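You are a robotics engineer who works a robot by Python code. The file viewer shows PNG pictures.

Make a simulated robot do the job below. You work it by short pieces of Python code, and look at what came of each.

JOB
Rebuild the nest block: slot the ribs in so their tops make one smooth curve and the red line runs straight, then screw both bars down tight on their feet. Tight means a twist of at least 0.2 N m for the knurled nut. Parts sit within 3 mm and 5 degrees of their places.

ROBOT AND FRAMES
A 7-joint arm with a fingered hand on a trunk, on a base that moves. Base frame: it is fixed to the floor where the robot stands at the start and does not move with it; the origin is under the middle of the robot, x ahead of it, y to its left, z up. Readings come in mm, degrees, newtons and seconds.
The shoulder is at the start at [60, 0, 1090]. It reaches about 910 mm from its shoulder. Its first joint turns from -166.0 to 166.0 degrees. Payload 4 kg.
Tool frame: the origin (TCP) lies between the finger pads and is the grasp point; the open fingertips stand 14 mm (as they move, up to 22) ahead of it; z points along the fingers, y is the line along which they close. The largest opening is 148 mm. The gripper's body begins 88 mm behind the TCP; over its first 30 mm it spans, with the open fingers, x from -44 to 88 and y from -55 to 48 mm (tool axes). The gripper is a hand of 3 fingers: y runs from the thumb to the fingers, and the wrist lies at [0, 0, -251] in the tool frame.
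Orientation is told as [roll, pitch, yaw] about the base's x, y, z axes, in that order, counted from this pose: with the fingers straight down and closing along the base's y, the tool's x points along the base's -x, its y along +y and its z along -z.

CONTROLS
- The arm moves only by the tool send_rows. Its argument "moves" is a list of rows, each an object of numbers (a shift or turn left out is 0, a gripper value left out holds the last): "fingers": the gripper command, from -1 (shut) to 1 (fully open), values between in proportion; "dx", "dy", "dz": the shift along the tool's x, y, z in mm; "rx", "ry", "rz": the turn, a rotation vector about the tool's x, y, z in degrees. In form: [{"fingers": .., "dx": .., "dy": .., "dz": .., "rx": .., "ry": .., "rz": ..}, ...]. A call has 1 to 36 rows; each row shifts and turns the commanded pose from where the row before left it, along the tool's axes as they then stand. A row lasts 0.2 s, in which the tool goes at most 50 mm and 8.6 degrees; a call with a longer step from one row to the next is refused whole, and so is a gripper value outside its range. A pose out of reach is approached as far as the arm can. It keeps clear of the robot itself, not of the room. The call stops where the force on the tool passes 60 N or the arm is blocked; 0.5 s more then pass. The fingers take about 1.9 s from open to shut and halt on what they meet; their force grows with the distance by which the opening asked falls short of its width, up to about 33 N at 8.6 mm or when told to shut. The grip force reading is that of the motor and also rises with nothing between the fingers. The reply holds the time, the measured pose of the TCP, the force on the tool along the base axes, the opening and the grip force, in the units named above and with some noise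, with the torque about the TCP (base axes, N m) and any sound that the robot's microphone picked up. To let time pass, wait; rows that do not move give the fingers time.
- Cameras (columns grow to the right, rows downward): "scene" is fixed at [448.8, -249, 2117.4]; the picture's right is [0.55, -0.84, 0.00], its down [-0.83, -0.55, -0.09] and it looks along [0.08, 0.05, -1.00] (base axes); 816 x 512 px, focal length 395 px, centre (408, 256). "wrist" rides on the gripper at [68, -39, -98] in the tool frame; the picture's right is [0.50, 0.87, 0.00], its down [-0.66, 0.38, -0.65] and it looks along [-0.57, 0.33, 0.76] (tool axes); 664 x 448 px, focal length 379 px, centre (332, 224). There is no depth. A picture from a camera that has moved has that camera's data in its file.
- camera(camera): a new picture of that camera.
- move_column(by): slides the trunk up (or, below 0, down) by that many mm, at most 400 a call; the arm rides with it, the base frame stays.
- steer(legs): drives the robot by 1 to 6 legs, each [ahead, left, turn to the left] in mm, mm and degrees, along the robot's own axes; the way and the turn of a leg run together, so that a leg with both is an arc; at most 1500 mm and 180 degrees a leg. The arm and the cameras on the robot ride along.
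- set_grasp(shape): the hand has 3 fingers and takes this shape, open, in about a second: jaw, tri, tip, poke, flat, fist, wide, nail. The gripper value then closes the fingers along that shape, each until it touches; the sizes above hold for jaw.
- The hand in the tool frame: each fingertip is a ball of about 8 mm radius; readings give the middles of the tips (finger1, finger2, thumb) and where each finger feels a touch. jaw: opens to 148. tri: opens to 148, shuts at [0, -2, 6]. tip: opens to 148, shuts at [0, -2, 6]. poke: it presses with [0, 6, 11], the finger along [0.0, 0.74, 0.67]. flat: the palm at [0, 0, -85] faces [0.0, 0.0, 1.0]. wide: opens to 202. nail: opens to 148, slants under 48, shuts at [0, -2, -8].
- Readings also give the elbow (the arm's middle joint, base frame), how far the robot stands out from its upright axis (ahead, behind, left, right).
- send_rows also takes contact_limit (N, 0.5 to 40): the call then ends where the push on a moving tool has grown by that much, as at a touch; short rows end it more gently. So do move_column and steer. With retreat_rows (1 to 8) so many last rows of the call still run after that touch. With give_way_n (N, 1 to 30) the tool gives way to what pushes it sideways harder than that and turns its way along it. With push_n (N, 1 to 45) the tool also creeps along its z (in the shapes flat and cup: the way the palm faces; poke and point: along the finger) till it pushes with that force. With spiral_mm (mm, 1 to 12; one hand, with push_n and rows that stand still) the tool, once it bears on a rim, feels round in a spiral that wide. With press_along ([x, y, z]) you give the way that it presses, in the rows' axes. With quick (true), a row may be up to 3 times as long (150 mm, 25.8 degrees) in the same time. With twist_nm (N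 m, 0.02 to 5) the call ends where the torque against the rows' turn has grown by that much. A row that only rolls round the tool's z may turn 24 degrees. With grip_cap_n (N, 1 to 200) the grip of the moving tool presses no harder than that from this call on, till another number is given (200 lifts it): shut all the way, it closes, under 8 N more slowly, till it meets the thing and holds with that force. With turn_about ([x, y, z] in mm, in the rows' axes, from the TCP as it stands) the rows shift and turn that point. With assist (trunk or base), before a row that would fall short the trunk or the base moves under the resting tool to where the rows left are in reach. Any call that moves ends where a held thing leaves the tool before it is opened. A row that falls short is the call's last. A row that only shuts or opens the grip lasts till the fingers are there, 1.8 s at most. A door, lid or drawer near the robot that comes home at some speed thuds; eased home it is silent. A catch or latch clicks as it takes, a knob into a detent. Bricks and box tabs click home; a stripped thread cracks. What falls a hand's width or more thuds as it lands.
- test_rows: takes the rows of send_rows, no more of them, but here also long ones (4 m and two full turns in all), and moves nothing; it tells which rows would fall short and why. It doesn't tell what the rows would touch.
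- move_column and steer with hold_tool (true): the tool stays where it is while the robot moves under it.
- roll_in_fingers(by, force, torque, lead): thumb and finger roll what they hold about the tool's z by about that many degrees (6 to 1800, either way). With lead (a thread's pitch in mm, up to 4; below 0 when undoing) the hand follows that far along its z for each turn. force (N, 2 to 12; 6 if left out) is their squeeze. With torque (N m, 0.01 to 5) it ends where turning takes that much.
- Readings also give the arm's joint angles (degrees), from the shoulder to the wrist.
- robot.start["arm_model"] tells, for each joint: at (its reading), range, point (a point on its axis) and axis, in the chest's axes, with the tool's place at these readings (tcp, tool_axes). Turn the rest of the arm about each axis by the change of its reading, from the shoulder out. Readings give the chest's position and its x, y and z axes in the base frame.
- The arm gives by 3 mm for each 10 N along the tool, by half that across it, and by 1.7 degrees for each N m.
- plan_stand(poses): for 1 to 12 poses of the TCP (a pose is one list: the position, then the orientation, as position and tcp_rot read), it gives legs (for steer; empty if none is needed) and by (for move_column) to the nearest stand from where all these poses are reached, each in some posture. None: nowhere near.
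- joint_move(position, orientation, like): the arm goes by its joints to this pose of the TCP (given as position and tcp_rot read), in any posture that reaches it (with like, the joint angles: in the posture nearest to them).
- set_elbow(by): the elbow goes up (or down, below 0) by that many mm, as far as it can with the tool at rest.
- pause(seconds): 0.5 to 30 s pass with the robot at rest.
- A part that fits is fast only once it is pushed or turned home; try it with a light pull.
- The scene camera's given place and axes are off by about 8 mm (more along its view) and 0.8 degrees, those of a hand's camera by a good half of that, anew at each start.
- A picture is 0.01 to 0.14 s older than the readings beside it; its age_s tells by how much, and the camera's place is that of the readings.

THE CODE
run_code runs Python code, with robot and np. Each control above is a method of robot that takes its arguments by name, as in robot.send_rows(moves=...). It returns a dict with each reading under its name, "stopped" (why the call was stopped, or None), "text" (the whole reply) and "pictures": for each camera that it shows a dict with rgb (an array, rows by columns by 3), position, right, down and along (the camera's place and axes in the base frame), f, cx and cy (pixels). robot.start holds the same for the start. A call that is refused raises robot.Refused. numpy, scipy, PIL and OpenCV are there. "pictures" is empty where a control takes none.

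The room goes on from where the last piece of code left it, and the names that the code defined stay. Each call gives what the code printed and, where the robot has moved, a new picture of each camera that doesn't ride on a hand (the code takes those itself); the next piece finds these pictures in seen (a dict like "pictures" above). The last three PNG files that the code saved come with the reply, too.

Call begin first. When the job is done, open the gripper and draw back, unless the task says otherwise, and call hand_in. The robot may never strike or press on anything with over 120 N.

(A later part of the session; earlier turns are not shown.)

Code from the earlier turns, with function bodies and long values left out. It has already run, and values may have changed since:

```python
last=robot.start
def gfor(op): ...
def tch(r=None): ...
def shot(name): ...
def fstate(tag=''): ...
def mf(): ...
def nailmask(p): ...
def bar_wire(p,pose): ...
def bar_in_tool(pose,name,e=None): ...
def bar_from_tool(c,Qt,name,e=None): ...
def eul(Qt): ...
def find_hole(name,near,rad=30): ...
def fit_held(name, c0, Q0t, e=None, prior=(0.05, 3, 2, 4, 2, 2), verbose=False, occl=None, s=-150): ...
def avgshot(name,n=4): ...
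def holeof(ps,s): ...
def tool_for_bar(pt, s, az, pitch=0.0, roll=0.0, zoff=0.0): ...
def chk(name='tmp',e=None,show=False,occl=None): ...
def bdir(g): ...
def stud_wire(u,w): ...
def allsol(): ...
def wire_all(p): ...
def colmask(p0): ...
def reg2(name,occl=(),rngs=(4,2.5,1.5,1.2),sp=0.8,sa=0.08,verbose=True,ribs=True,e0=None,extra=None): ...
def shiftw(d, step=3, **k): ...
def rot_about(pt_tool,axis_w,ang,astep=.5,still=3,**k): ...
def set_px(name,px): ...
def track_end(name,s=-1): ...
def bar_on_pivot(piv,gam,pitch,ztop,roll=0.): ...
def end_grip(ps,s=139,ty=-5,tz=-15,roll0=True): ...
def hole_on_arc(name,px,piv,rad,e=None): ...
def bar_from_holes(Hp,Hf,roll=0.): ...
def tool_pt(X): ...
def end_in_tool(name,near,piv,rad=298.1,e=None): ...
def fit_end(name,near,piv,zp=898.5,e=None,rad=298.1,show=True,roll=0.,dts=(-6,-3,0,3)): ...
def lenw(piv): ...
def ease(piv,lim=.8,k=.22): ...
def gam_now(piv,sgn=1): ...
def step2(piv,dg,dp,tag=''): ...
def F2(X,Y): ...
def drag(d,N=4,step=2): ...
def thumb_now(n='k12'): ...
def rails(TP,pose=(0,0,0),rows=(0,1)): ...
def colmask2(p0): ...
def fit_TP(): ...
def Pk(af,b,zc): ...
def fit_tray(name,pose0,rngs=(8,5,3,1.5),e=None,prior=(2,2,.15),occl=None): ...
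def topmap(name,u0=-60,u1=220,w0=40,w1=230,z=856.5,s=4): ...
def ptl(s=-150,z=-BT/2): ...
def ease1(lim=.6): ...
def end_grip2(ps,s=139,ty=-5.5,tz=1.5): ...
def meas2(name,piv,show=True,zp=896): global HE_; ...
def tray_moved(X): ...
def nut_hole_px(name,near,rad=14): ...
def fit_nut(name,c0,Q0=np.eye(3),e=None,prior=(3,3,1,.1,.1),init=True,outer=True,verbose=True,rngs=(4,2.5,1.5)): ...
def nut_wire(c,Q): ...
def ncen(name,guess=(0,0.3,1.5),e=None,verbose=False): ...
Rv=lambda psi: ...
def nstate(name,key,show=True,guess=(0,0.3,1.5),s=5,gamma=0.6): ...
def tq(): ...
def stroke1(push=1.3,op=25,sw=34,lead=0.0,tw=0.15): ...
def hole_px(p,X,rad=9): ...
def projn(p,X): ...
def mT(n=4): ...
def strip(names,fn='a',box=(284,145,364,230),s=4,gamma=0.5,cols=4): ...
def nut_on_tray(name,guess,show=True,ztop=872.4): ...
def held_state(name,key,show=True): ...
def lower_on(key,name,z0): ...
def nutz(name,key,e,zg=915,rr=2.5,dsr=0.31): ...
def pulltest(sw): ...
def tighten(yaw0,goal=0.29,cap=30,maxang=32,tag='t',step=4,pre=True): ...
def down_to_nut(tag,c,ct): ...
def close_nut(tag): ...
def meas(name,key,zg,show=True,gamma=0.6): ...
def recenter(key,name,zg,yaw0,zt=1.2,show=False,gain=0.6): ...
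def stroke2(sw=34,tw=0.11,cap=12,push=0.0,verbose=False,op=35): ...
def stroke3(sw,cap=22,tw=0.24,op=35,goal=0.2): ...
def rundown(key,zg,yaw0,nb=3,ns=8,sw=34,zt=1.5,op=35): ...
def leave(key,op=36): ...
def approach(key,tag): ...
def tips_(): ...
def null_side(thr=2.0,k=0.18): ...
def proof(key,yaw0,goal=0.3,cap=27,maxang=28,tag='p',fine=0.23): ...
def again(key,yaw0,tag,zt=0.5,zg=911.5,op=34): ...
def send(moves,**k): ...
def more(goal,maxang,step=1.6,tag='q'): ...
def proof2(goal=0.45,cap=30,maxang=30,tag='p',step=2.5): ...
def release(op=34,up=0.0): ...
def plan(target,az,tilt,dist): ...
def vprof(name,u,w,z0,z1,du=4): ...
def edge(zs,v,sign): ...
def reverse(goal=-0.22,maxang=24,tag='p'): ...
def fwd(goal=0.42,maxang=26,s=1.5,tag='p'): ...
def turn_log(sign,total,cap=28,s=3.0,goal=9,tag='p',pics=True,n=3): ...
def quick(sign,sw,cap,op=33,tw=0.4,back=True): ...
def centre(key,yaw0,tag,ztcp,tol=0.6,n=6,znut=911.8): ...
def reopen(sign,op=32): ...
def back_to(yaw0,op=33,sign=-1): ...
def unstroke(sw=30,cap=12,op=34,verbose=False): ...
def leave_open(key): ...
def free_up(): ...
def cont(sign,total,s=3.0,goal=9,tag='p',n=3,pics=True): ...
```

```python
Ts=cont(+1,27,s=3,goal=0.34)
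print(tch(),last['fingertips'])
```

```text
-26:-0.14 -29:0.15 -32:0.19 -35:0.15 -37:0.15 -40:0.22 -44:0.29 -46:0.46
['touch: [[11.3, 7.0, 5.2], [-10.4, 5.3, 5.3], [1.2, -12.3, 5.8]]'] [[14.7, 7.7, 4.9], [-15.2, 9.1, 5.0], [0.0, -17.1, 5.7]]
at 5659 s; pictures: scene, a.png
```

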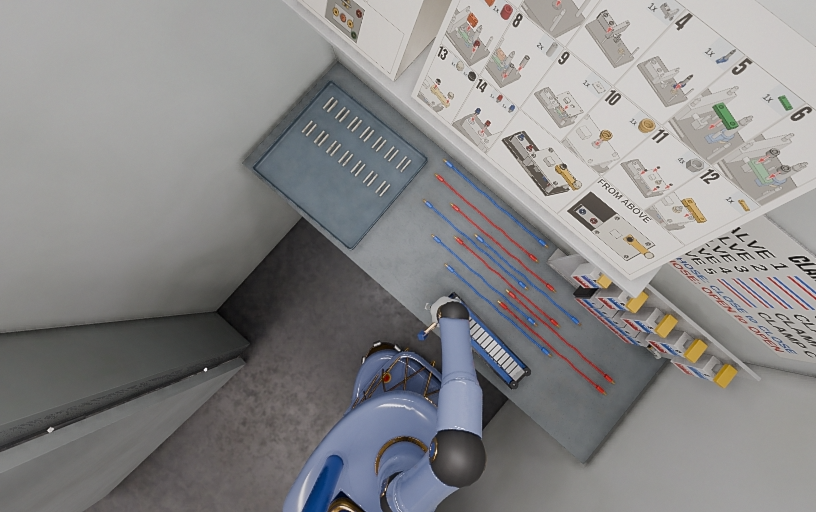

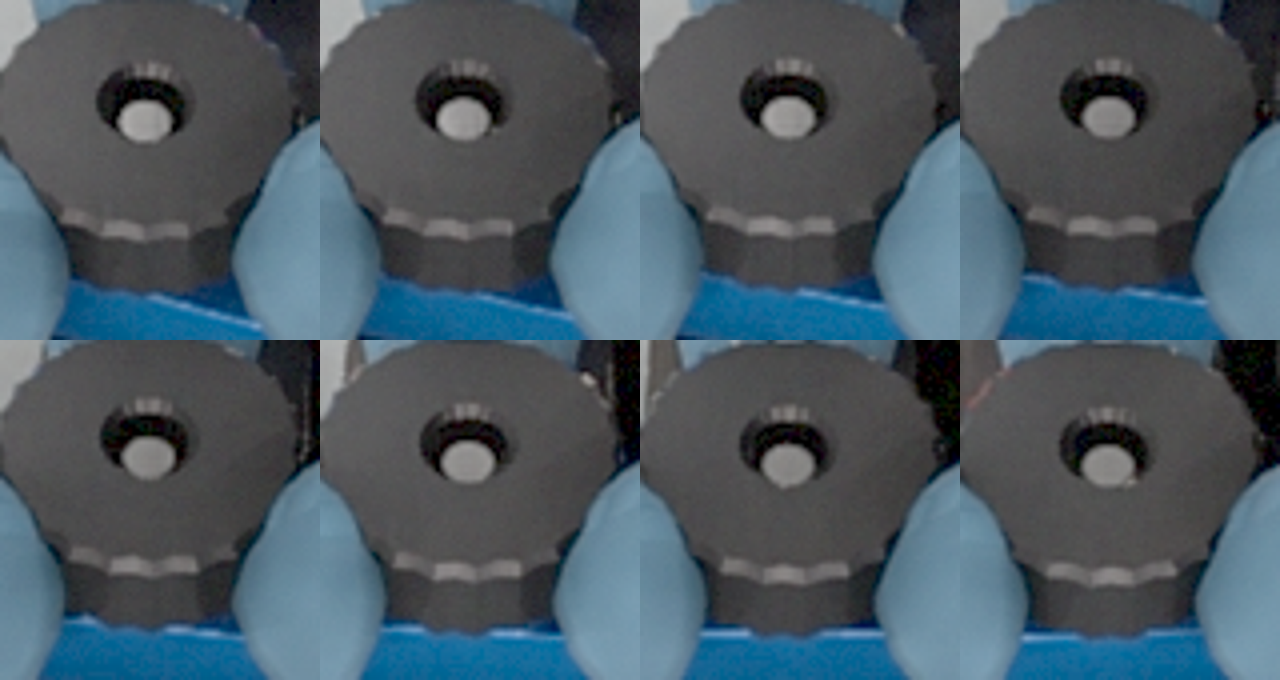

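```python
send([{'rz':-3},{'rz':-3},{'rz':-3},{},{}]); print(mT(2))
send([{'fingers':gfor(34)},{},{},{}]); fstate('open')
if np.linalg.norm(mf())>3: free_up()
leave_open('LF')
approach('RF','r')
YR={'LF':(-23,-51),'RF':(-35,-62),'LB':(-93,-122),'RB':(36,9)}
def work(key,sign,n,cap=26,s=4.5,zt=911.2,znut=911.7,goal=9,until=None,every=1,pics=False,nm=2):
    y0=YR[key][0] if sign>0 else YR[key][1]; tot=abs(YR[key][0]-YR[key][1]); k=max(1,round(tot/s)); out=[]
    need=True
    for i in range(n):
        if need or i%every==0: centre(key,y0,'c1',zt,znut=znut,tol=0.55)
        need=False
        Ts=turn_log(sign,tot,cap=cap,s=tot/k,goal=goal,pics=pics and i==n-1,tag='q',n=nm); out.append(Ts)
        if np.isnan(Ts).any(): free_up(); need=True; continue
        m=sign*np.mean(Ts[len(Ts)//3:]); print('   mean %.2f'%m)
        tl=abs(Ts[-1]); ease=min(9,max(2,tl*22))
        send([{'rz':-sign*ease/3}]*3+[{}]); send([{'fingers':gfor(34)},{},{},{}])
        if np.linalg.norm(mf())>3: fstate('open, loaded'); free_up(); need=True
        if (until and until(m)) or np.max(np.abs(Ts))>goal: break
        if i<n-1 and not need:
            dy=(last['tcp_rot'][2]-y0+180)%360-180
            send([{'rz':dy/4}]*4+[{},{}],contact_limit=4)
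            if last['stopped']: print(last['stopped']); need=True
    return out
o=work('RF',-1,3,cap=27,s=4.5)
```

```text
[-0.06  0.    0.2 ]
open t 5664.7 op 34.5 gf 0.1 [[20.5, 13.1, 6.4], [-22.1, 11.4, 6.1], [-0.3, -25.3, 5.9]] [-0.26, -0.12, -0.26] ['touch: [-, [-38.7, 21.0, -1.0], -]']
mid t 5666.8 op 34.1 gf 0.1 [[20.5, 13.1, 6.4], [-22.2, 12.8, 5.5], [-0.3, -25.3, 5.9]] [0.14, -0.38, 0.89] ['touch: [-, [-38.1, 21.1, -0.7], -]']
None
up t 5668.4 op 35.1 gf 0.1 [[20.5, 13.1, 6.4], [-22.2, 12.8, 5.5], [-0.3, -25.3, 5.9]] [-0.37, -0.43, -0.41] []
t 5674.6 pos [387.7, -659.3, 1035.1] rot [0.1, 0.1, -49.6] F [-0.3, 0.1, 0.7] T [0.06, 0.04, -0.04] open 35.1 gf 0.1 stop None
t 5675.6 pos [386.1, -666.0, 1003.0] rot [0.0, 0.0, -49.6] F [0.5, -1.2, 0.3] T [0.05, 0.0, 0.02] open 35.1 gf 0.1 stop None
[-152.9   -27.6  1003.97]
[-152.35  -27.01  964.22]
[-149.67  -26.47  929.2 ]
None
 t 5685.1 op 35.1 gf 0.0 [[20.5, 13.1, 6.4], [-22.2, 12.8, 5.5], [-0.3, -25.3, 5.9]] [-0.1, 0.16, -0.14] []
centred 5 [-149.44  -27.35  911.32] nut top 911.10 yaw -61.8 []
T0 -0.01 -57:-0.09 -53:-0.21 -49:-0.18 -44:-0.20 -40:-0.23 -36:-0.25
   mean 0.21
centred 2 [-150.02  -26.87  911.2 ] nut top 911.30 yaw -62.3 []
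T0 -0.10 -58:-0.17 -54:-0.22 -49:-0.20 -45:-0.22 -40:-0.21 -36:-0.16
   mean 0.20
centred 5 [-150.23  -26.66  910.68] nut top 911.40 yaw -62.3 []
T0 -0.08 -58:-0.20 -54:-0.15 -49:-0.16 -44:-0.17 -40:-0.19 -36:-0.17
   mean 0.17
at 5764 s; pictures: scene
```

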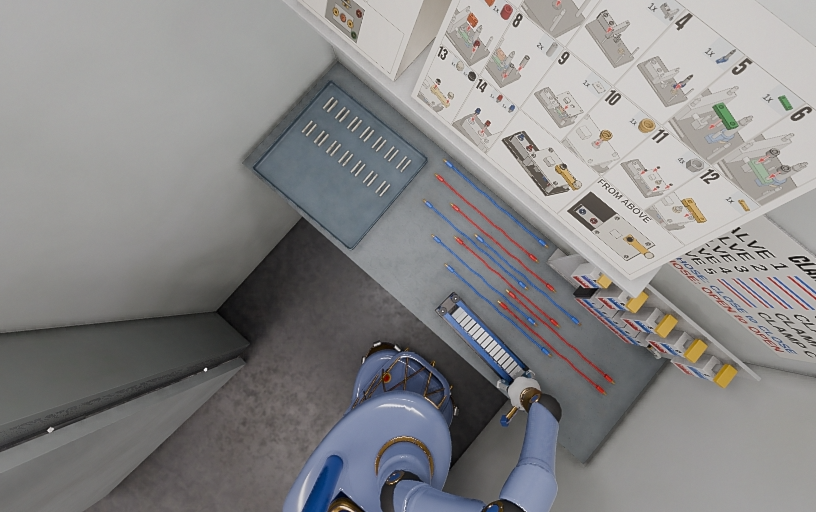

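```python
o=work('RF',-1,4,cap=22,s=6.75,every=2,zt=911.5)
leave_open('RF')
approach('LF','l')
o=work('LF',-1,5,cap=25,s=5.6,every=2,zt=911.4)
```

```text
centred 2 [-149.7   -26.73  911.8 ] nut top 911.40 yaw -62.3 []
T0 -0.03 -56:-0.13 -49:-0.14 -42:-0.04 -35:-0.09
   mean 0.09
finger drift [[11.2, 7.3, 4.7], [-14.4, 9.0, 6.5], [-0.6, -19.7, 5.9]]
T0 -0.04 -55:0.00
freed t 5798.8 op 33.8 gf 0.1 [[20.5, 11.2, 5.6], [-20.7, 12.0, 5.6], [0.6, -25.6, 5.8]] [-0.16, 0.27, -0.12] []
centred 4 [-150.11  -27.08  911.81] nut top 911.30 yaw -61.9 []
T0 -0.01 -56:-0.14 -49:-0.15 -42:-0.14 -35:-0.10
   mean 0.13
T0 -0.02 -56:-0.10 -49:-0.16 -42:-0.16 -35:-0.10
   mean 0.14
mid t 5835.8 op 34.9 gf 0.0 [[21.4, 11.7, 5.8], [-20.9, 12.4, 5.9], [0.1, -25.7, 6.4]] [0.18, -0.14, 0.33] ['touch: [-, [-35.9, 22.6, 0.8], -]']
None
up t 5837.4 op 34.8 gf 0.0 [[21.4, 11.7, 5.8], [-20.8, 13.9, 5.4], [0.1, -25.7, 6.4]] [-0.32, -0.21, -0.18] []
t 5843.6 pos [450.0, -370.8, 1038.0] rot [-0.3, 0.2, -37.1] F [0.9, 0.0, 0.9] T [0.04, 0.03, 0.05] open 34.8 gf 0.0 stop None
t 5844.6 pos [453.9, -370.5, 999.1] rot [0.1, 0.0, -36.9] F [-0.4, -0.1, 0.3] T [0.02, 0.01, 0.05] open 34.8 gf 0.0 stop None
[150.87 -27.13 999.65]
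[150.23 -26.23 962.76]
[150.34 -26.36 929.16]
None
 t 5854.1 op 34.8 gf 0.1 [[21.4, 11.7, 5.8], [-20.8, 13.9, 5.4], [0.1, -25.7, 6.4]] [0.3, -0.09, 0.01] []
centred 5 [149.56 -26.62 911.33] nut top 912.80 yaw -50.7 []
T0 0.07 -45:0.06 -40:-0.06 -35:-0.18 -29:-0.17 -23:-0.18
   mean 0.15
T0 0.01 -46:-0.10 -40:-0.17 -35:-0.16 -29:-0.16 -23:-0.13
   mean 0.16
centred 5 [149.51 -26.89 912.11] nut top 912.10 yaw -51.2 ['touch: [-, [-34.3, 23.0, 1.4], -]']
T0 -0.03 -46:-0.16 -40:-0.14 -35:-0.11 -29:-0.05 -23:-0.12
   mean 0.10
T0 -0.05 -46:-0.09 -40:-0.09 -34:-0.07 -29:-0.08 -23:-0.06
   mean 0.07
centred 5 [149.79 -25.67 911.48] nut top 913.00 yaw -50.9 []
T0 -0.07 -46:-0.10 -40:-0.08 -34:-0.06 -29:-0.04 -23:-0.07
   mean 0.06
at 5963 s; pictures: scene
```

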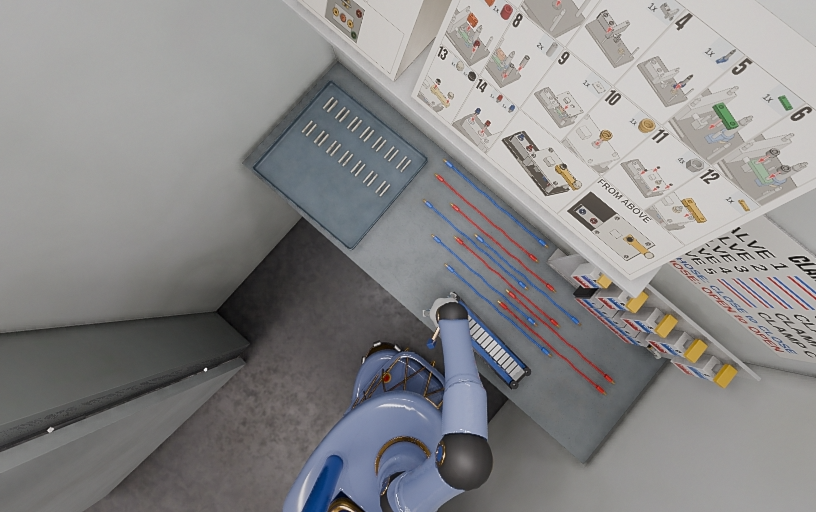

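```python
centre('LF',-51,'c1',912.8,znut=912.2)
zg=912.1; nback=0
for b in range(2):
    for i in range(6):
        st=unstroke(29,verbose=(i%3==0)); nback+=1
        if st: break
    if st: break
    zg=recenter('LF','u%d'%nback,zg+0.5,-51,zt=0.8,show=(b==1))
print(nback,zg,st)
```

```text
centred 5 [150.47 -28.58 913.18] nut top 912.30 yaw -50.9 []
  turn -29.4 None F [-2.3, 1.1, 0.2] Tz -0.04 gf 11.9
  turn -28.9 None F [-1.1, 0.3, -0.8] Tz -0.01 gf 12.3
u6 TCP [149.17 -26.82 913.53] rpy [  0.51  -0.13 -51.24] nut top 913.00 (guess 912.60) res 0.30 score 0.40 e [-1.52 -0.42  0.23]
  turn -29.4 None F [0.9, 1.4, 0.2] Tz -0.02 gf 8.3
  turn -29.2 None F [-3.3, -1.9, -0.2] Tz -0.02 gf 11.9
u12 TCP [149.8  -26.48 912.08] rpy [  0.59  -0.18 -50.56] nut top 914.00 (guess 913.30) res 0.30 score 0.39 e [-0.15 -0.58  1.16]
12 913.65 None
at 6033 s; pictures: scene, a.png
```

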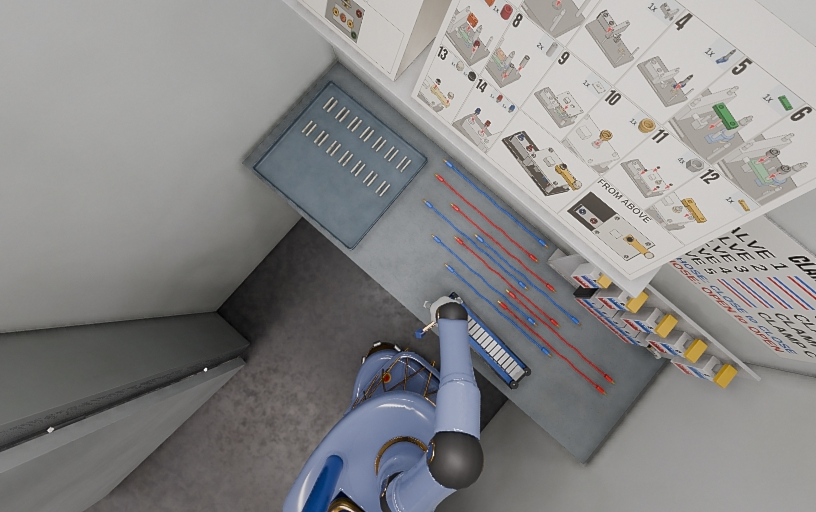

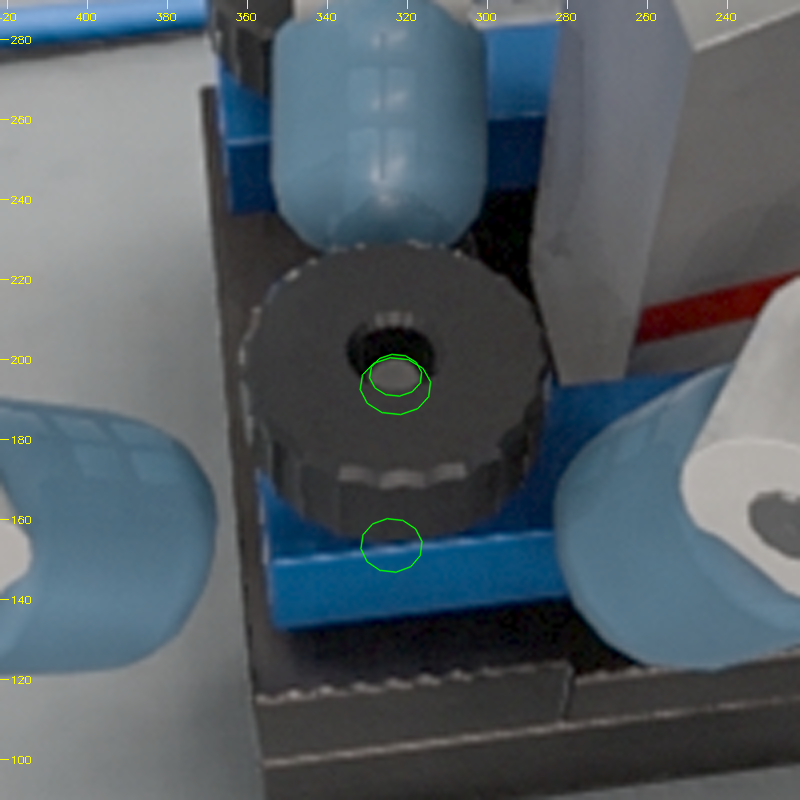

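```python
leave_open('LF')
approach('RF','r')
o=work('RF',-1,5,cap=14,s=5.4,every=2,zt=911.8,until=lambda m:m<0.04,nm=3)
```

```text
mid t 6034.4 op 34.0 gf 0.0 [[21.2, 12.4, 5.5], [-21.0, 12.6, 6.4], [0.0, -24.9, 5.7]] [-0.07, -0.42, -0.17] []
None
up t 6036.0 op 34.0 gf 0.1 [[21.2, 12.4, 5.5], [-21.0, 12.6, 6.4], [0.0, -24.9, 5.7]] [0.06, -0.26, 0.1] []
t 6042.2 pos [385.4, -665.5, 1038.5] rot [-0.1, 0.0, -49.4] F [-0.7, -0.7, 0.0] T [0.02, 0.0, 0.01] open 34.1 gf 0.0 stop None
t 6043.3 pos [386.5, -660.6, 1001.9] rot [-0.2, 0.0, -49.4] F [0.6, -0.5, 0.1] T [0.0, 0.01, -0.01] open 34.1 gf 0.0 stop None
[-147.68  -27.61 1003.01]
[-149.4   -28.04  964.77]
[-149.96  -27.69  928.94]
None
 t 6052.8 op 34.1 gf 0.1 [[21.2, 12.4, 5.5], [-21.0, 12.6, 6.4], [0.0, -24.9, 5.7]] [-0.17, -0.15, -0.05] []
centred 1 [-150.29  -26.97  912.5 ] nut top 911.40 yaw -62.0 []
T0 -0.02 -57:-0.03 -51:-0.02 -46:-0.03 -41:-0.02 -35:-0.03
   mean 0.03
at 6072 s; pictures: scene
```

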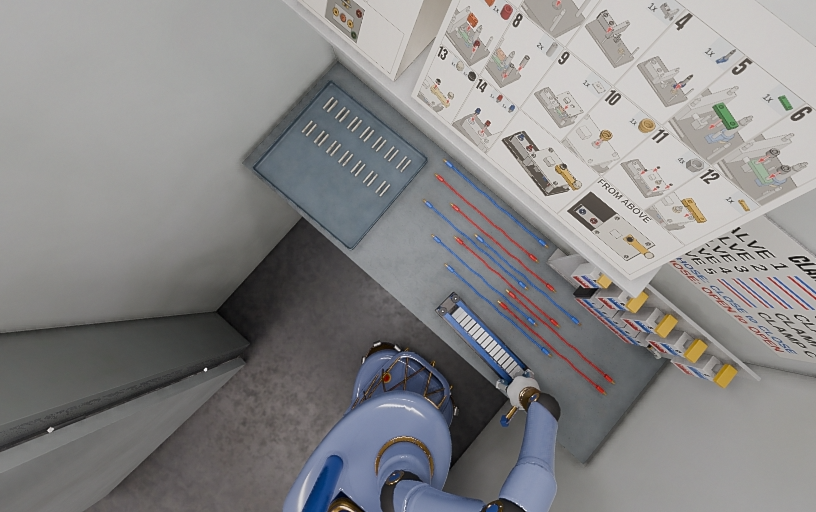

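```python
o=work('RF',+1,3,cap=14,s=5.4,every=2,zt=911.8,until=lambda m:m>0.058,nm=3)
leave_open('RF')
approach('LF','l')
centre('LF',-22,'c1',914.0,znut=913.5)
nf=0; zg=913.5; st=None
for b in range(2):
    for i in range(6):
        st=stroke2(29,verbose=(i%3==0),op=34); nf+=1
        if st: break
    if st: break
    zg=recenter('LF','f%d'%nf,zg-0.5,-22,zt=0.3,show=False)
print(nf,st,zg,last['tcp_rot'])
```

```text
centred 1 [-149.78  -27.13  912.22] nut top 912.00 yaw -34.8 []
T0 -0.06 -40:0.04 -46:0.03 -51:0.03 -56:0.01 -62:0.03
   mean 0.02
T0 -0.01 -40:0.04 -45:0.03 -51:0.03 -56:0.02 -62:0.05
   mean 0.03
centred 4 [-149.73  -26.74  911.73] nut top 911.90 yaw -34.9 []
T0 0.02 -40:0.05 -46:0.04 -51:0.05 -56:0.01 -62:0.05
   mean 0.04
mid t 6133.1 op 33.5 gf 0.0 [[20.8, 12.0, 5.1], [-21.9, 12.1, 6.1], [-0.6, -25.3, 6.0]] [0.12, 0.42, 0.38] []
None
up t 6134.7 op 33.5 gf 0.1 [[20.8, 12.0, 5.1], [-21.9, 12.1, 6.1], [-0.6, -25.3, 6.0]] [-0.33, 0.09, -0.35] []
t 6140.9 pos [453.7, -370.1, 1038.8] rot [0.0, 0.3, -37.2] F [-0.3, 1.1, 0.8] T [-0.01, 0.02, 0.01] open 33.5 gf 0.1 stop None
t 6142.0 pos [453.4, -369.7, 1000.8] rot [-0.1, -0.2, -37.2] F [0.6, -0.1, 0.2] T [0.02, 0.03, 0.0] open 33.5 gf 0.0 stop None
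[150.18 -27.78 999.5 ]
[149.44 -25.45 962.12]
[149.83 -28.31 929.35]
None
 t 6151.7 op 33.5 gf 0.0 [[20.8, 12.0, 5.1], [-21.9, 12.1, 6.1], [-0.6, -25.3, 6.0]] [-0.42, 0.09, 0.07] []
centred 1 [149.83 -26.6  913.58] nut top 913.10 yaw -21.6 []
  grip (12.1, 1) turn 29.2 None F [1.1, -3.5, 0.3] Tz 0.05 gf 11.8
  grip (8.7, 1) turn 28.9 None F [1.1, -0.8, 0.6] Tz 0.04 gf 8.0
f6 TCP [149.26 -26.4  914.27] rpy [ -0.22  -0.12 -21.22] nut top 912.60 (guess 913.00) res -0.15 score 0.50 e [-0.12  0.74  1.27]
  grip (8.8, 1) turn 28.9 None F [0.7, -2.1, 0.2] Tz 0.02 gf 12.2
  grip (8.1, 1) turn 28.9 None F [3.3, 1.0, -0.2] Tz 0.05 gf 11.9
f12 TCP [151.14 -27.11 912.49] rpy [  0.06  -0.22 -22.09] nut top 912.40 (guess 912.30) res 0.30 score 0.50 e [-0.78  0.22  0.38]
12 None 912.3499999999999 [0.1, -0.2, -22.4]
at 6214 s; pictures: scene
```

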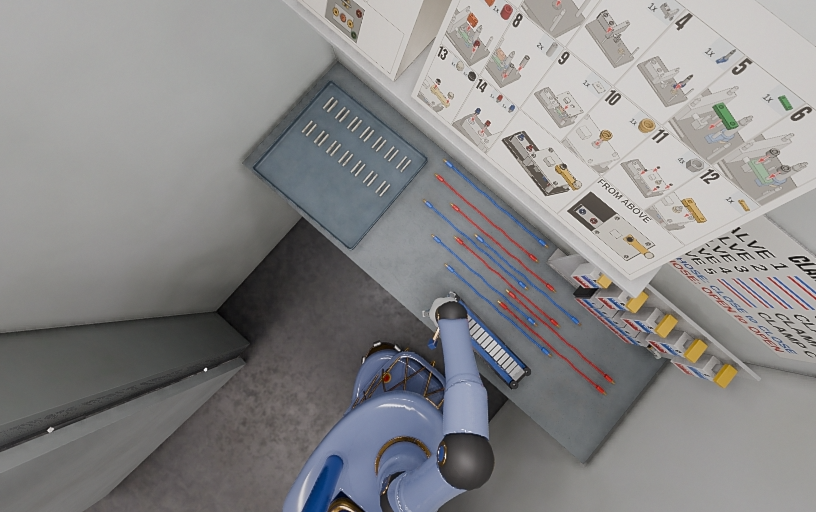

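```python
o=work('LF',+1,6,cap=16,s=5.6,every=2,zt=911.9,znut=912.0,until=lambda m:m>0.09,nm=3)
```

```text
centred 1 [149.84 -26.76 912.49] nut top 912.20 yaw -22.4 []
T0 0.07 -28:0.07 -33:0.07 -39:0.08 -44:0.09 -50:0.11
   mean 0.09
T0 0.05 -28:0.05 -34:0.07 -40:0.09 -45:0.11 -51:0.10
   mean 0.10
at 6253 s; pictures: scene
```

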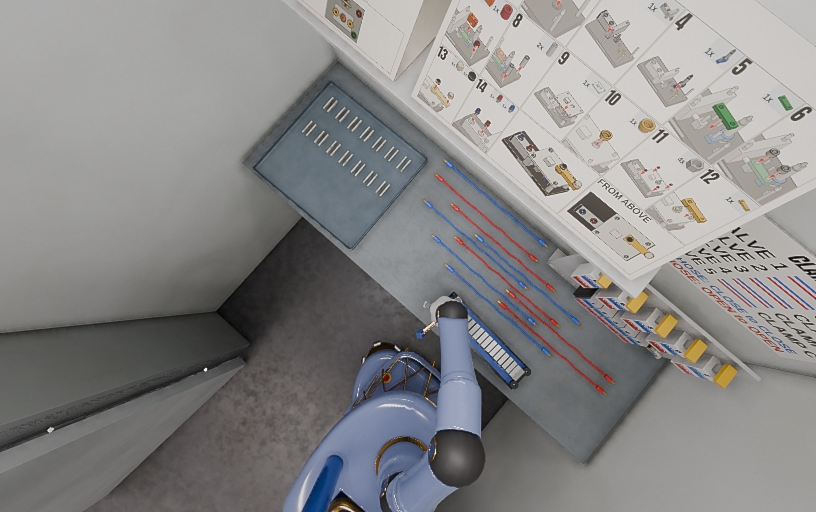

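```python
o=work('LF',+1,6,cap=24,s=4.7,every=1,zt=911.4,znut=911.9,goal=0.34,until=lambda m:m>0.2,nm=2)
```

```text
centred 0 [150.2  -26.76 912.1 ] nut top 912.10 yaw -22.9 []
T0 -0.02 -27:0.10 -32:0.08 -37:0.10 -41:0.12 -46:0.10 -50:0.12
   mean 0.11
centred 5 [150.09 -27.62 911.87] nut top 912.20 yaw -23.2 []
T0 0.01 -28:0.16 -32:0.15 -37:0.15 -42:0.14 -46:0.14 -50:0.20
   mean 0.15
centred 3 [150.16 -27.03 911.57] nut top 912.20 yaw -23.2 []
T0 0.08 -27:0.17 -32:0.17 -36:0.15 -41:0.16 -46:0.20 -51:0.10
   mean 0.15
centred 0 [150.48 -27.1  911.31] nut top 912.00 yaw -23.0 []
finger drift [[10.8, 11.8, 3.9], [-15.4, 8.3, 5.5], [-0.2, -19.4, 6.1]]
T0 0.10 -27:0.21 -32:0.22
freed t 6342.6 op 33.7 gf 0.0 [[21.3, 13.3, 4.6], [-21.0, 10.7, 5.3], [0.3, -24.7, 5.0]] [0.27, 0.01, -0.15] []
centred 5 [149.9  -27.71 911.19] nut top 912.00 yaw -23.3 []
T0 -0.04 -28:0.08 -32:0.20 -37:0.26 -42:0.26 -46:0.20 -50:0.23
   mean 0.23
at 6368 s; pictures: scene
```

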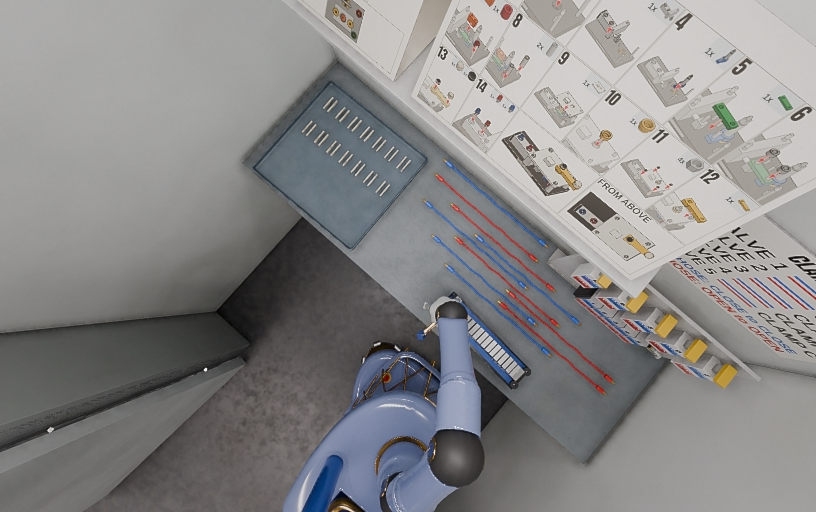

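```python
leave_open('LF')
approach('RF','r')
o=work('RF',+1,7,cap=26,s=4.5,every=1,zt=911.3,znut=911.7,goal=0.37,until=lambda m:m>0.275,nm=2)
```

```text
mid t 6370.3 op 33.9 gf 0.1 [[21.8, 12.8, 5.6], [-21.7, 13.1, 6.1], [-0.3, -25.3, 5.8]] [-0.12, -0.19, 0.34] ['touch: [-, [-37.5, 20.0, 1.2], -]']
None
up t 6371.9 op 34.3 gf 0.0 [[21.8, 12.8, 5.6], [-21.7, 13.1, 6.1], [-0.3, -25.3, 5.8]] [0.06, -0.01, 0.17] []
t 6378.0 pos [387.0, -663.3, 1034.1] rot [0.1, 0.5, -49.2] F [0.0, -0.4, 0.4] T [-0.01, 0.0, 0.03] open 34.3 gf 0.1 stop None
t 6378.9 pos [386.2, -663.5, 1003.2] rot [-0.2, -0.1, -49.8] F [0.6, 0.1, 0.2] T [0.02, -0.02, -0.01] open 34.3 gf 0.1 stop None
[-150.44  -27.34 1003.23]
[-149.82  -25.18  966.11]
[-150.78  -25.7   928.39]
None
 t 6388.6 op 34.3 gf 0.1 [[21.8, 12.8, 5.6], [-21.7, 13.1, 6.1], [-0.3, -25.3, 5.8]] [-0.24, -0.2, -0.18] []
centred 2 [-150.07  -27.22  911.68] nut top 911.80 yaw -35.0 []
T0 0.07 -39:0.19 -43:0.23 -48:0.19 -52:0.18 -57:0.21 -61:0.26
   mean 0.21
centred 2 [-150.1   -27.13  911.87] nut top 911.70 yaw -35.2 []
T0 0.11 -39:0.18 -44:0.08 -49:-0.06 -53:-0.07 -57:0.15 -62:0.20
   mean 0.06
centred 5 [-150.56  -26.28  911.19] nut top 912.00 yaw -34.9 []
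T0 0.03 -39:0.18 -43:0.23 -47:0.26 -52:0.24 -57:0.29 -61:0.24
   mean 0.26
centred 1 [-150.11  -26.73  910.95] nut top 911.70 yaw -35.3 ['touch: [-, [-37.7, 18.6, 0.8], -]']
EXTRA {'stopped in row 5': 'the held thing left the tool; the commanded pose is now the measured one'}
finger drift [[8.1, -6.3, 4.3], [-8.3, -7.3, 4.1], [0.2, -19.3, 6.1]]
T0 0.07 -40:0.11 -44:0.17
freed t 6484.1 op 32.5 gf 0.0 [[21.1, 11.7, 6.4], [-20.9, 12.5, 6.5], [0.2, -24.3, 6.4]] [0.09, -0.13, 0.26] []
centred 4 [-149.69  -26.9   910.74] nut top 911.80 yaw -35.1 []
finger drift [[7.4, 14.0, 3.9], [-12.9, 6.9, 4.3], [-0.4, -18.8, 6.6]]
T0 0.08 -39:0.23 -43:0.28 -48:0.33
freed t 6503.8 op 32.7 gf 0.1 [[21.1, 12.4, 5.5], [-20.9, 11.3, 5.2], [0.6, -23.8, 6.5]] [0.06, -0.25, -0.2] []
centred 5 [-150.09  -27.12  910.95] nut top 911.70 yaw -35.2 []
T0 -0.06 -39:0.01 -44:0.17 -48:0.28 -53:0.29 -57:0.32 -62:0.34
   mean 0.31
at 6529 s; pictures: scene
```

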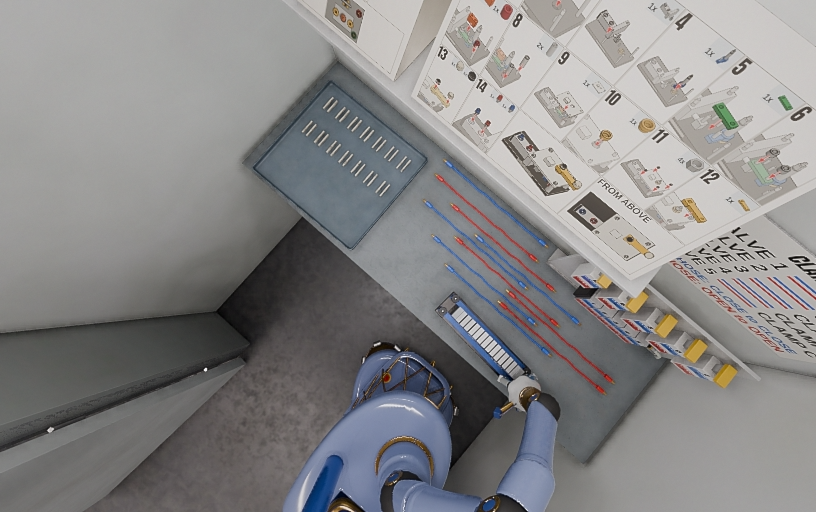

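```python
leave_open('RF')
approach('LF','l')
o=work('LF',+1,4,cap=26,s=4,every=1,zt=911.2,znut=911.8,goal=0.37,until=lambda m:m>0.28,nm=2)
```

```text
EXTRA {'stopped in row 5': "the force on the tool changed by as much as was asked; the commanded pose now lies on the row's line, as far along as the tool got"}
mid t 6531.0 op 33.6 gf 0.1 [[21.7, 12.6, 6.2], [-21.1, 11.4, 5.8], [0.1, -25.4, 6.0]] [-1.2, -0.84, 2.66] ['touch: [-, [-35.5, 21.8, 0.7], -]']
None
up t 6532.6 op 34.3 gf 0.0 [[21.7, 12.6, 6.2], [-21.5, 13.5, 6.3], [0.1, -25.4, 6.0]] [0.06, 0.27, 0.26] []
t 6538.6 pos [452.8, -369.4, 1037.6] rot [-0.3, 0.3, -37.0] F [0.0, -0.6, 0.3] T [0.01, -0.04, 0.02] open 34.3 gf 0.1 stop None
t 6539.7 pos [455.9, -369.9, 1000.7] rot [0.3, 0.0, -37.0] F [-0.9, 0.7, -0.8] T [0.01, -0.02, -0.01] open 34.3 gf 0.1 stop None
[ 150.45  -24.94 1000.34]
[149.32 -28.44 963.77]
[150.51 -25.73 927.99]
None
 t 6549.2 op 34.3 gf 0.0 [[21.7, 12.6, 6.2], [-21.5, 13.5, 6.3], [0.1, -25.4, 6.0]] [-0.11, 0.2, 0.18] []
centred 5 [150.47 -27.56 911.65] nut top 912.20 yaw -22.8 []
T0 0.03 -27:0.21 -30:0.27 -35:0.28 -39:0.24 -42:0.23 -47:0.25 -51:0.17
   mean 0.23
centred 2 [150.36 -27.19 911.01] nut top 912.00 yaw -23.2 []
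finger drift [[10.4, 10.7, 4.5], [-14.5, 7.7, 4.4], [-0.3, -20.1, 5.2]]
T0 0.11 -26:0.21 -31:0.23
freed t 6601.8 op 34.2 gf 0.0 [[21.5, 12.7, 5.0], [-21.2, 11.6, 5.6], [0.1, -24.9, 6.0]] [0.11, -0.1, -0.13] []
centred 3 [150.21 -27.15 911.73] nut top 912.10 yaw -23.3 []
EXTRA {'stopped in row 1': 'the held thing left the tool; the commanded pose is now the measured one'}
finger drift [[-10.2, 4.3, -2.6], [-7.4, -8.6, 0.8], [-0.5, -10.1, 4.7]]
T0 0.06 -26:0.19 -30:0.29 -35:0.16
freed t 6621.9 op 34.3 gf 0.0 [[21.9, 13.0, 5.8], [-22.3, 12.4, 5.9], [-0.1, -25.4, 5.5]] [0.0, 0.06, -0.31] []
centred 5 [149.64 -26.73 911.6 ] nut top 912.10 yaw -23.0 []
T0 0.00 -27:0.07 -30:0.22 -34:0.41
   mean 0.32
at 6640 s; pictures: scene
```

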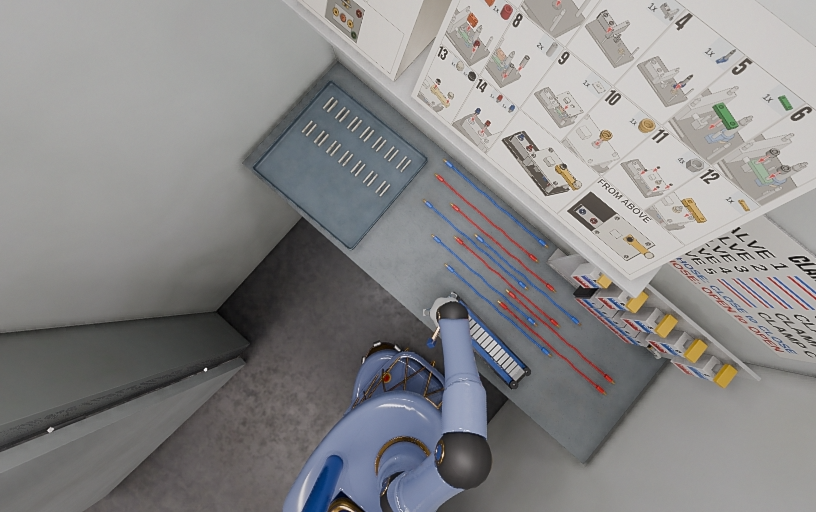

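```python
leave_open('LF')
approach('RF','r')
o=work('RF',+1,1,cap=29,s=3,every=1,zt=910.6,znut=911.6,goal=0.42,nm=2,pics=True)
```

```text
mid t 6641.4 op 33.3 gf 0.1 [[20.5, 12.6, 6.6], [-20.6, 12.0, 5.8], [0.3, -25.6, 5.7]] [-0.22, 0.13, -0.23] []
None
up t 6643.0 op 33.3 gf 0.0 [[20.5, 12.6, 6.6], [-21.9, 12.0, 5.8], [0.3, -25.6, 5.7]] [0.2, -0.1, 0.42] []
t 6649.2 pos [386.4, -665.0, 1035.5] rot [0.4, 0.3, -49.3] F [0.0, 0.2, 0.1] T [0.0, 0.02, 0.02] open 33.3 gf 0.0 stop None
t 6650.1 pos [387.7, -663.7, 999.0] rot [-0.3, -0.3, -49.3] F [0.9, -0.3, -0.7] T [-0.01, -0.03, -0.01] open 33.3 gf 0.0 stop None
[-150.5   -26.64 1000.58]
[-151.41  -25.87  963.84]
[-149.07  -27.74  930.54]
None
 t 6659.9 op 33.8 gf 0.1 [[20.5, 12.6, 6.6], [-21.6, 12.0, 6.7], [0.3, -25.6, 5.7]] [-0.36, 0.03, 0.83] ['touch: [-, [-34.8, 22.4, 0.8], -]']
centred 2 [-150.11  -26.86  911.18] nut top 911.80 yaw -35.2 []
finger drift [[5.4, 15.6, 3.3], [-11.0, 8.6, 4.0], [0.6, -18.3, 4.9]]
T0 0.08 -38:0.21 -41:0.26 -44:0.27
freed t 6677.7 op 34.6 gf 0.1 [[21.3, 12.9, 6.0], [-20.9, 11.9, 4.5], [0.4, -25.3, 6.2]] [0.04, 0.07, -0.06] []
at 6678 s; pictures: scene, a.png
```

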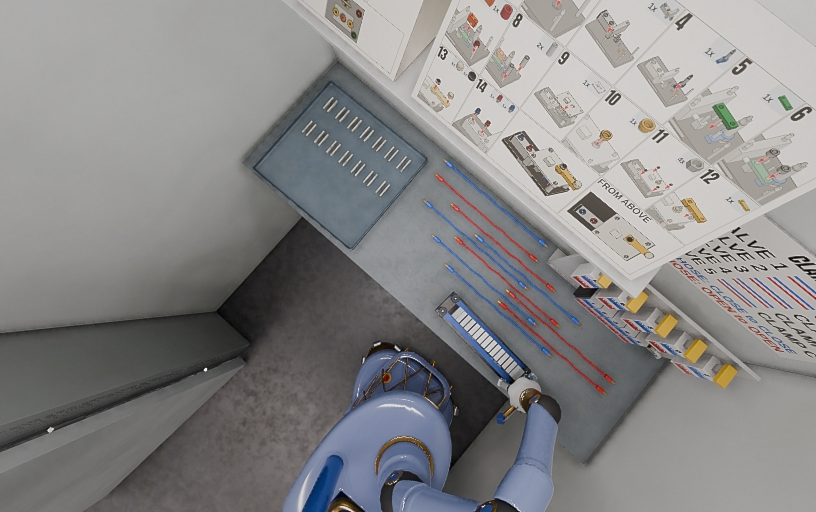

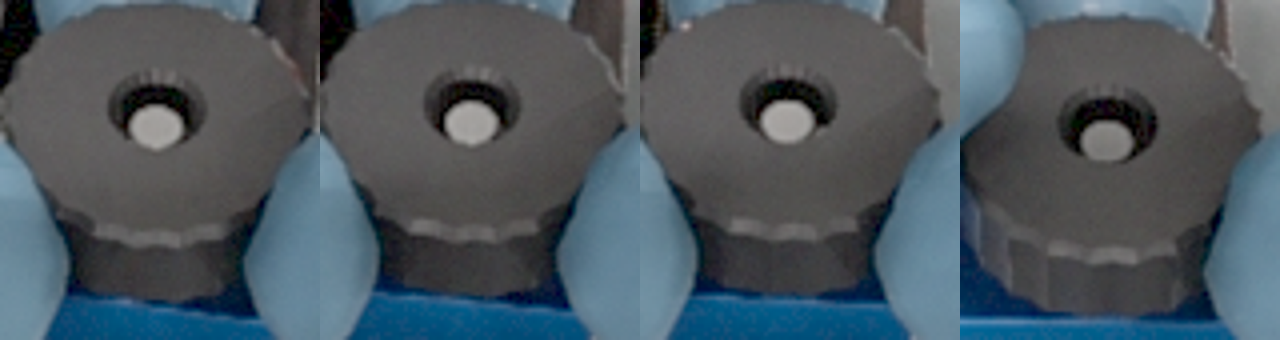

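```python
o=work('RF',-1,6,cap=26,s=4.5,every=2,zt=911.2,znut=911.5,nm=2)
```

```text
centred 3 [-149.78  -27.09  911.19] nut top 911.10 yaw -61.9 []
finger drift [[6.2, -10.1, 1.6], [11.1, 3.8, -4.3], [-0.6, -12.1, 6.3]]
T0 -0.01 -58:-0.10 -54:-0.20 -49:-0.29
freed t 6694.9 op 33.7 gf 0.1 [[21.2, 12.4, 6.0], [-21.6, 11.9, 6.6], [0.2, -25.4, 5.0]] [-0.23, -0.06, 0.14] []
centred 5 [-150.1   -26.36  911.09] nut top 911.30 yaw -62.0 []
T0 0.09 -58:0.02 -54:-0.14 -49:-0.23 -44:-0.30 -40:-0.26 -36:-0.22
   mean 0.25
centred 0 [-150.    -27.43  911.39] nut top 911.40 yaw -62.2 []
T0 -0.05 -58:-0.16 -53:-0.23 -49:-0.24 -44:-0.21 -40:-0.15 -35:-0.20
   mean 0.20
finger drift [[9.7, -11.2, -2.6], [-13.1, 10.6, 5.3], [0.2, -12.2, 3.5]]
T0 -0.08 -58:-0.17 -54:-0.02
freed t 6753.3 op 34.1 gf 0.0 [[20.7, 12.4, 6.2], [-21.2, 11.7, 4.6], [-0.3, -24.0, 5.0]] [0.07, 0.1, 0.02] []
centred 5 [-149.85  -26.9   911.72] nut top 911.50 yaw -61.8 []
T0 0.01 -58:-0.10 -53:-0.18 -49:-0.19 -44:-0.21 -40:-0.18 -35:-0.22
   mean 0.20
T0 -0.03 -58:-0.15 -54:-0.24 -49:-0.14 -44:-0.12 -40:-0.14 -35:-0.20
   mean 0.15
at 6800 s; pictures: scene
```

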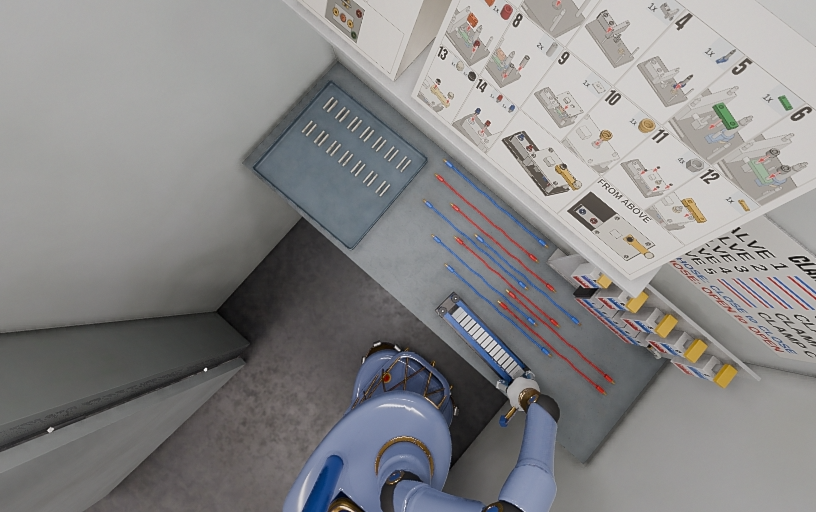

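```python
o=work('RF',-1,6,cap=20,s=5.4,every=2,zt=911.2,znut=911.6,nm=2)
```

```text
centred 1 [-150.16  -27.22  911.62] nut top 911.40 yaw -61.9 []
T0 -0.10 -57:-0.15 -52:-0.04 -46:-0.11 -40:-0.08 -35:-0.14
   mean 0.09
T0 0.01 -57:-0.09 -52:-0.14 -46:-0.15 -41:-0.13 -35:-0.11
   mean 0.13
centred 2 [-150.03  -26.95  911.65] nut top 911.60 yaw -62.0 []
T0 -0.06 -57:-0.17 -52:-0.17 -46:-0.10 -41:-0.10 -35:-0.11
   mean 0.12
T0 -0.08 -57:-0.16 -52:-0.11 -46:-0.11 -41:-0.09 -35:-0.08
   mean 0.10
centred 3 [-150.07  -26.81  911.09] nut top 911.70 yaw -61.6 []
T0 -0.07 -57:-0.13 -51:-0.07 -46:-0.09 -40:-0.09 -35:-0.07
   mean 0.08
T0 -0.11 -57:-0.08 -51:-0.10 -46:-0.07 -41:-0.07 -35:-0.07
   mean 0.07
at 6910 s; pictures: scene
```

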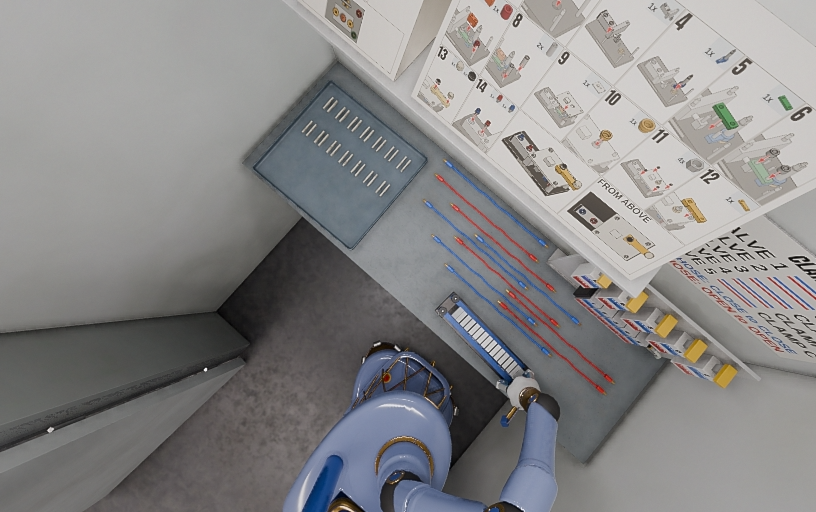

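```python
o=work('RF',+1,5,cap=20,s=5.4,every=2,zt=911.3,znut=911.9,nm=2,goal=0.3)
o=work('RF',+1,2,cap=25,s=4.5,every=1,zt=911.1,znut=911.7,nm=2,goal=0.36)
```

```text
centred 2 [-149.94  -26.76  911.18] nut top 912.60 yaw -35.2 []
T0 -0.04 -40:0.06 -46:0.10 -51:0.10 -56:0.10 -62:0.09
   mean 0.10
T0 0.01 -40:0.10 -45:0.10 -51:0.13 -56:0.10 -61:0.11
   mean 0.11
centred 3 [-150.11  -26.91  911.9 ] nut top 912.60 yaw -34.6 []
T0 0.03 -40:0.14 -45:0.11 -51:0.10 -56:0.13 -61:0.13
   mean 0.12
T0 0.01 -40:0.12 -46:0.03 -51:-0.03 -56:0.10 -62:0.10
   mean 0.05
centred 5 [-149.97  -27.56  910.83] nut top 912.10 yaw -35.2 ['touch: [-, [-37.5, 19.0, 0.2], -]']
T0 0.04 -40:0.13 -45:0.12 -51:0.14 -56:0.12 -62:0.13
   mean 0.13
centred 3 [-149.8   -26.96  910.94] nut top 912.10 yaw -35.0 []
T0 0.06 -39:0.15 -44:0.17 -48:0.15 -53:0.19 -58:0.17 -62:0.09
   mean 0.15
centred 0 [-150.38  -26.63  910.96] nut top 912.10 yaw -34.5 []
finger drift [[6.7, 12.6, 4.2], [-10.8, 7.1, 4.5], [-1.0, -19.5, 4.8]]
T0 0.06 -39:0.17 -43:0.21
freed t 7061.4 op 34.0 gf 0.0 [[20.8, 12.8, 4.6], [-20.9, 12.0, 6.6], [0.0, -24.3, 6.0]] [0.14, 0.08, 0.17] []
at 7061 s; pictures: scene
```

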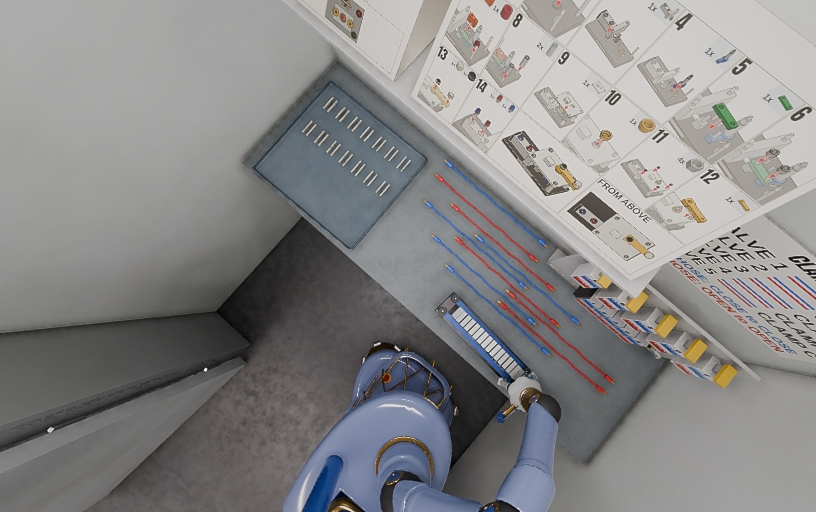

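```python
def turn_log(sign,total,cap=28,s=3.0,goal=9,tag='p',pics=True,n=3):
    send([{'fingers':-1},{},{},{},{},{},{}],grip_cap_n=cap); f=null_side(); T0=mT(2)[2]; log=['T0 %.2f F(%.1f %.1f %.1f)'%(T0,*mf())]
    names=[tag+'0']; shot(names[0]); ang=0; Ts=[]
    while ang<total-0.5:
        send([{'rz':sign*s/2},{'rz':sign*s/2},{},{},{}],twist_nm=0.3); st=last['stopped']; ang+=s
        tp=tips_()
        if tp[0,0]<11.5 or tp[1,0]>-11: print('finger drift',last['fingertips']); Ts.append(np.nan); break
        f=null_side(); T_=mT(n); log.append('%.0f:%.2f(%.0f)'%(last['tcp_rot'][2],T_[2],mf()[2])); Ts.append(T_[2])
        if st or np.hypot(f[0],f[1])>4: print(log[-1],st,f,tch())
        if pics: names.append(tag+'%d'%len(names)); shot(names[-1])
        if abs(T_[2])>goal or np.hypot(f[0],f[1])>7: break
    print(' '.join(log))
    if pics: strip(names[:1]+names[1:][-7:])
    return np.array(Ts)
o=work('RF',+1,3,cap=25,s=3.86,every=1,zt=911.4,znut=911.7,nm=2,goal=0.36,pics=True)
```

```text
centred 5 [-149.26  -26.78  911.36] nut top 912.10 yaw -35.5 []
finger drift [[6.8, 16.1, 3.2], [-11.2, 9.9, 5.3], [0.0, -18.2, 3.6]]
T0 0.03 F(-0.4 -1.4 -0.1) -39:0.15(0) -42:0.20(-0) -46:0.22(-1)
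freed t 7082.7 op 33.8 gf 0.1 [[20.2, 13.0, 4.3], [-21.3, 13.3, 5.4], [0.2, -23.6, 6.3]] [0.08, 0.13, -0.23] []
centred 5 [-149.28  -26.9   910.91] nut top 912.00 yaw -35.2 []
T0 -0.07 F(-1.1 -0.5 0.2) -39:0.00(-0) -43:0.09(-0) -46:0.19(-0) -50:0.22(-0) -54:0.22(0) -58:0.22(-0) -62:0.23(-0)
   mean 0.22
centred 3 [-149.8  -26.8  911.1] nut top 911.80 yaw -35.1 ['touch: [-, [-38.3, 18.5, 0.4], -]']
finger drift [[8.8, 15.8, 4.7], [-13.3, 10.1, 5.1], [0.6, -16.5, 5.2]]
T0 0.06 F(-0.2 -1.6 -0.1) -38:0.15(0) -42:0.21(-0) -46:0.23(0) -50:0.22(-0)
freed t 7127.6 op 34.9 gf 0.1 [[20.6, 12.8, 5.4], [-20.7, 12.9, 6.4], [-0.5, -25.2, 5.5]] [0.17, 0.04, 0.0] []
at 7128 s; pictures: scene, a.png
```

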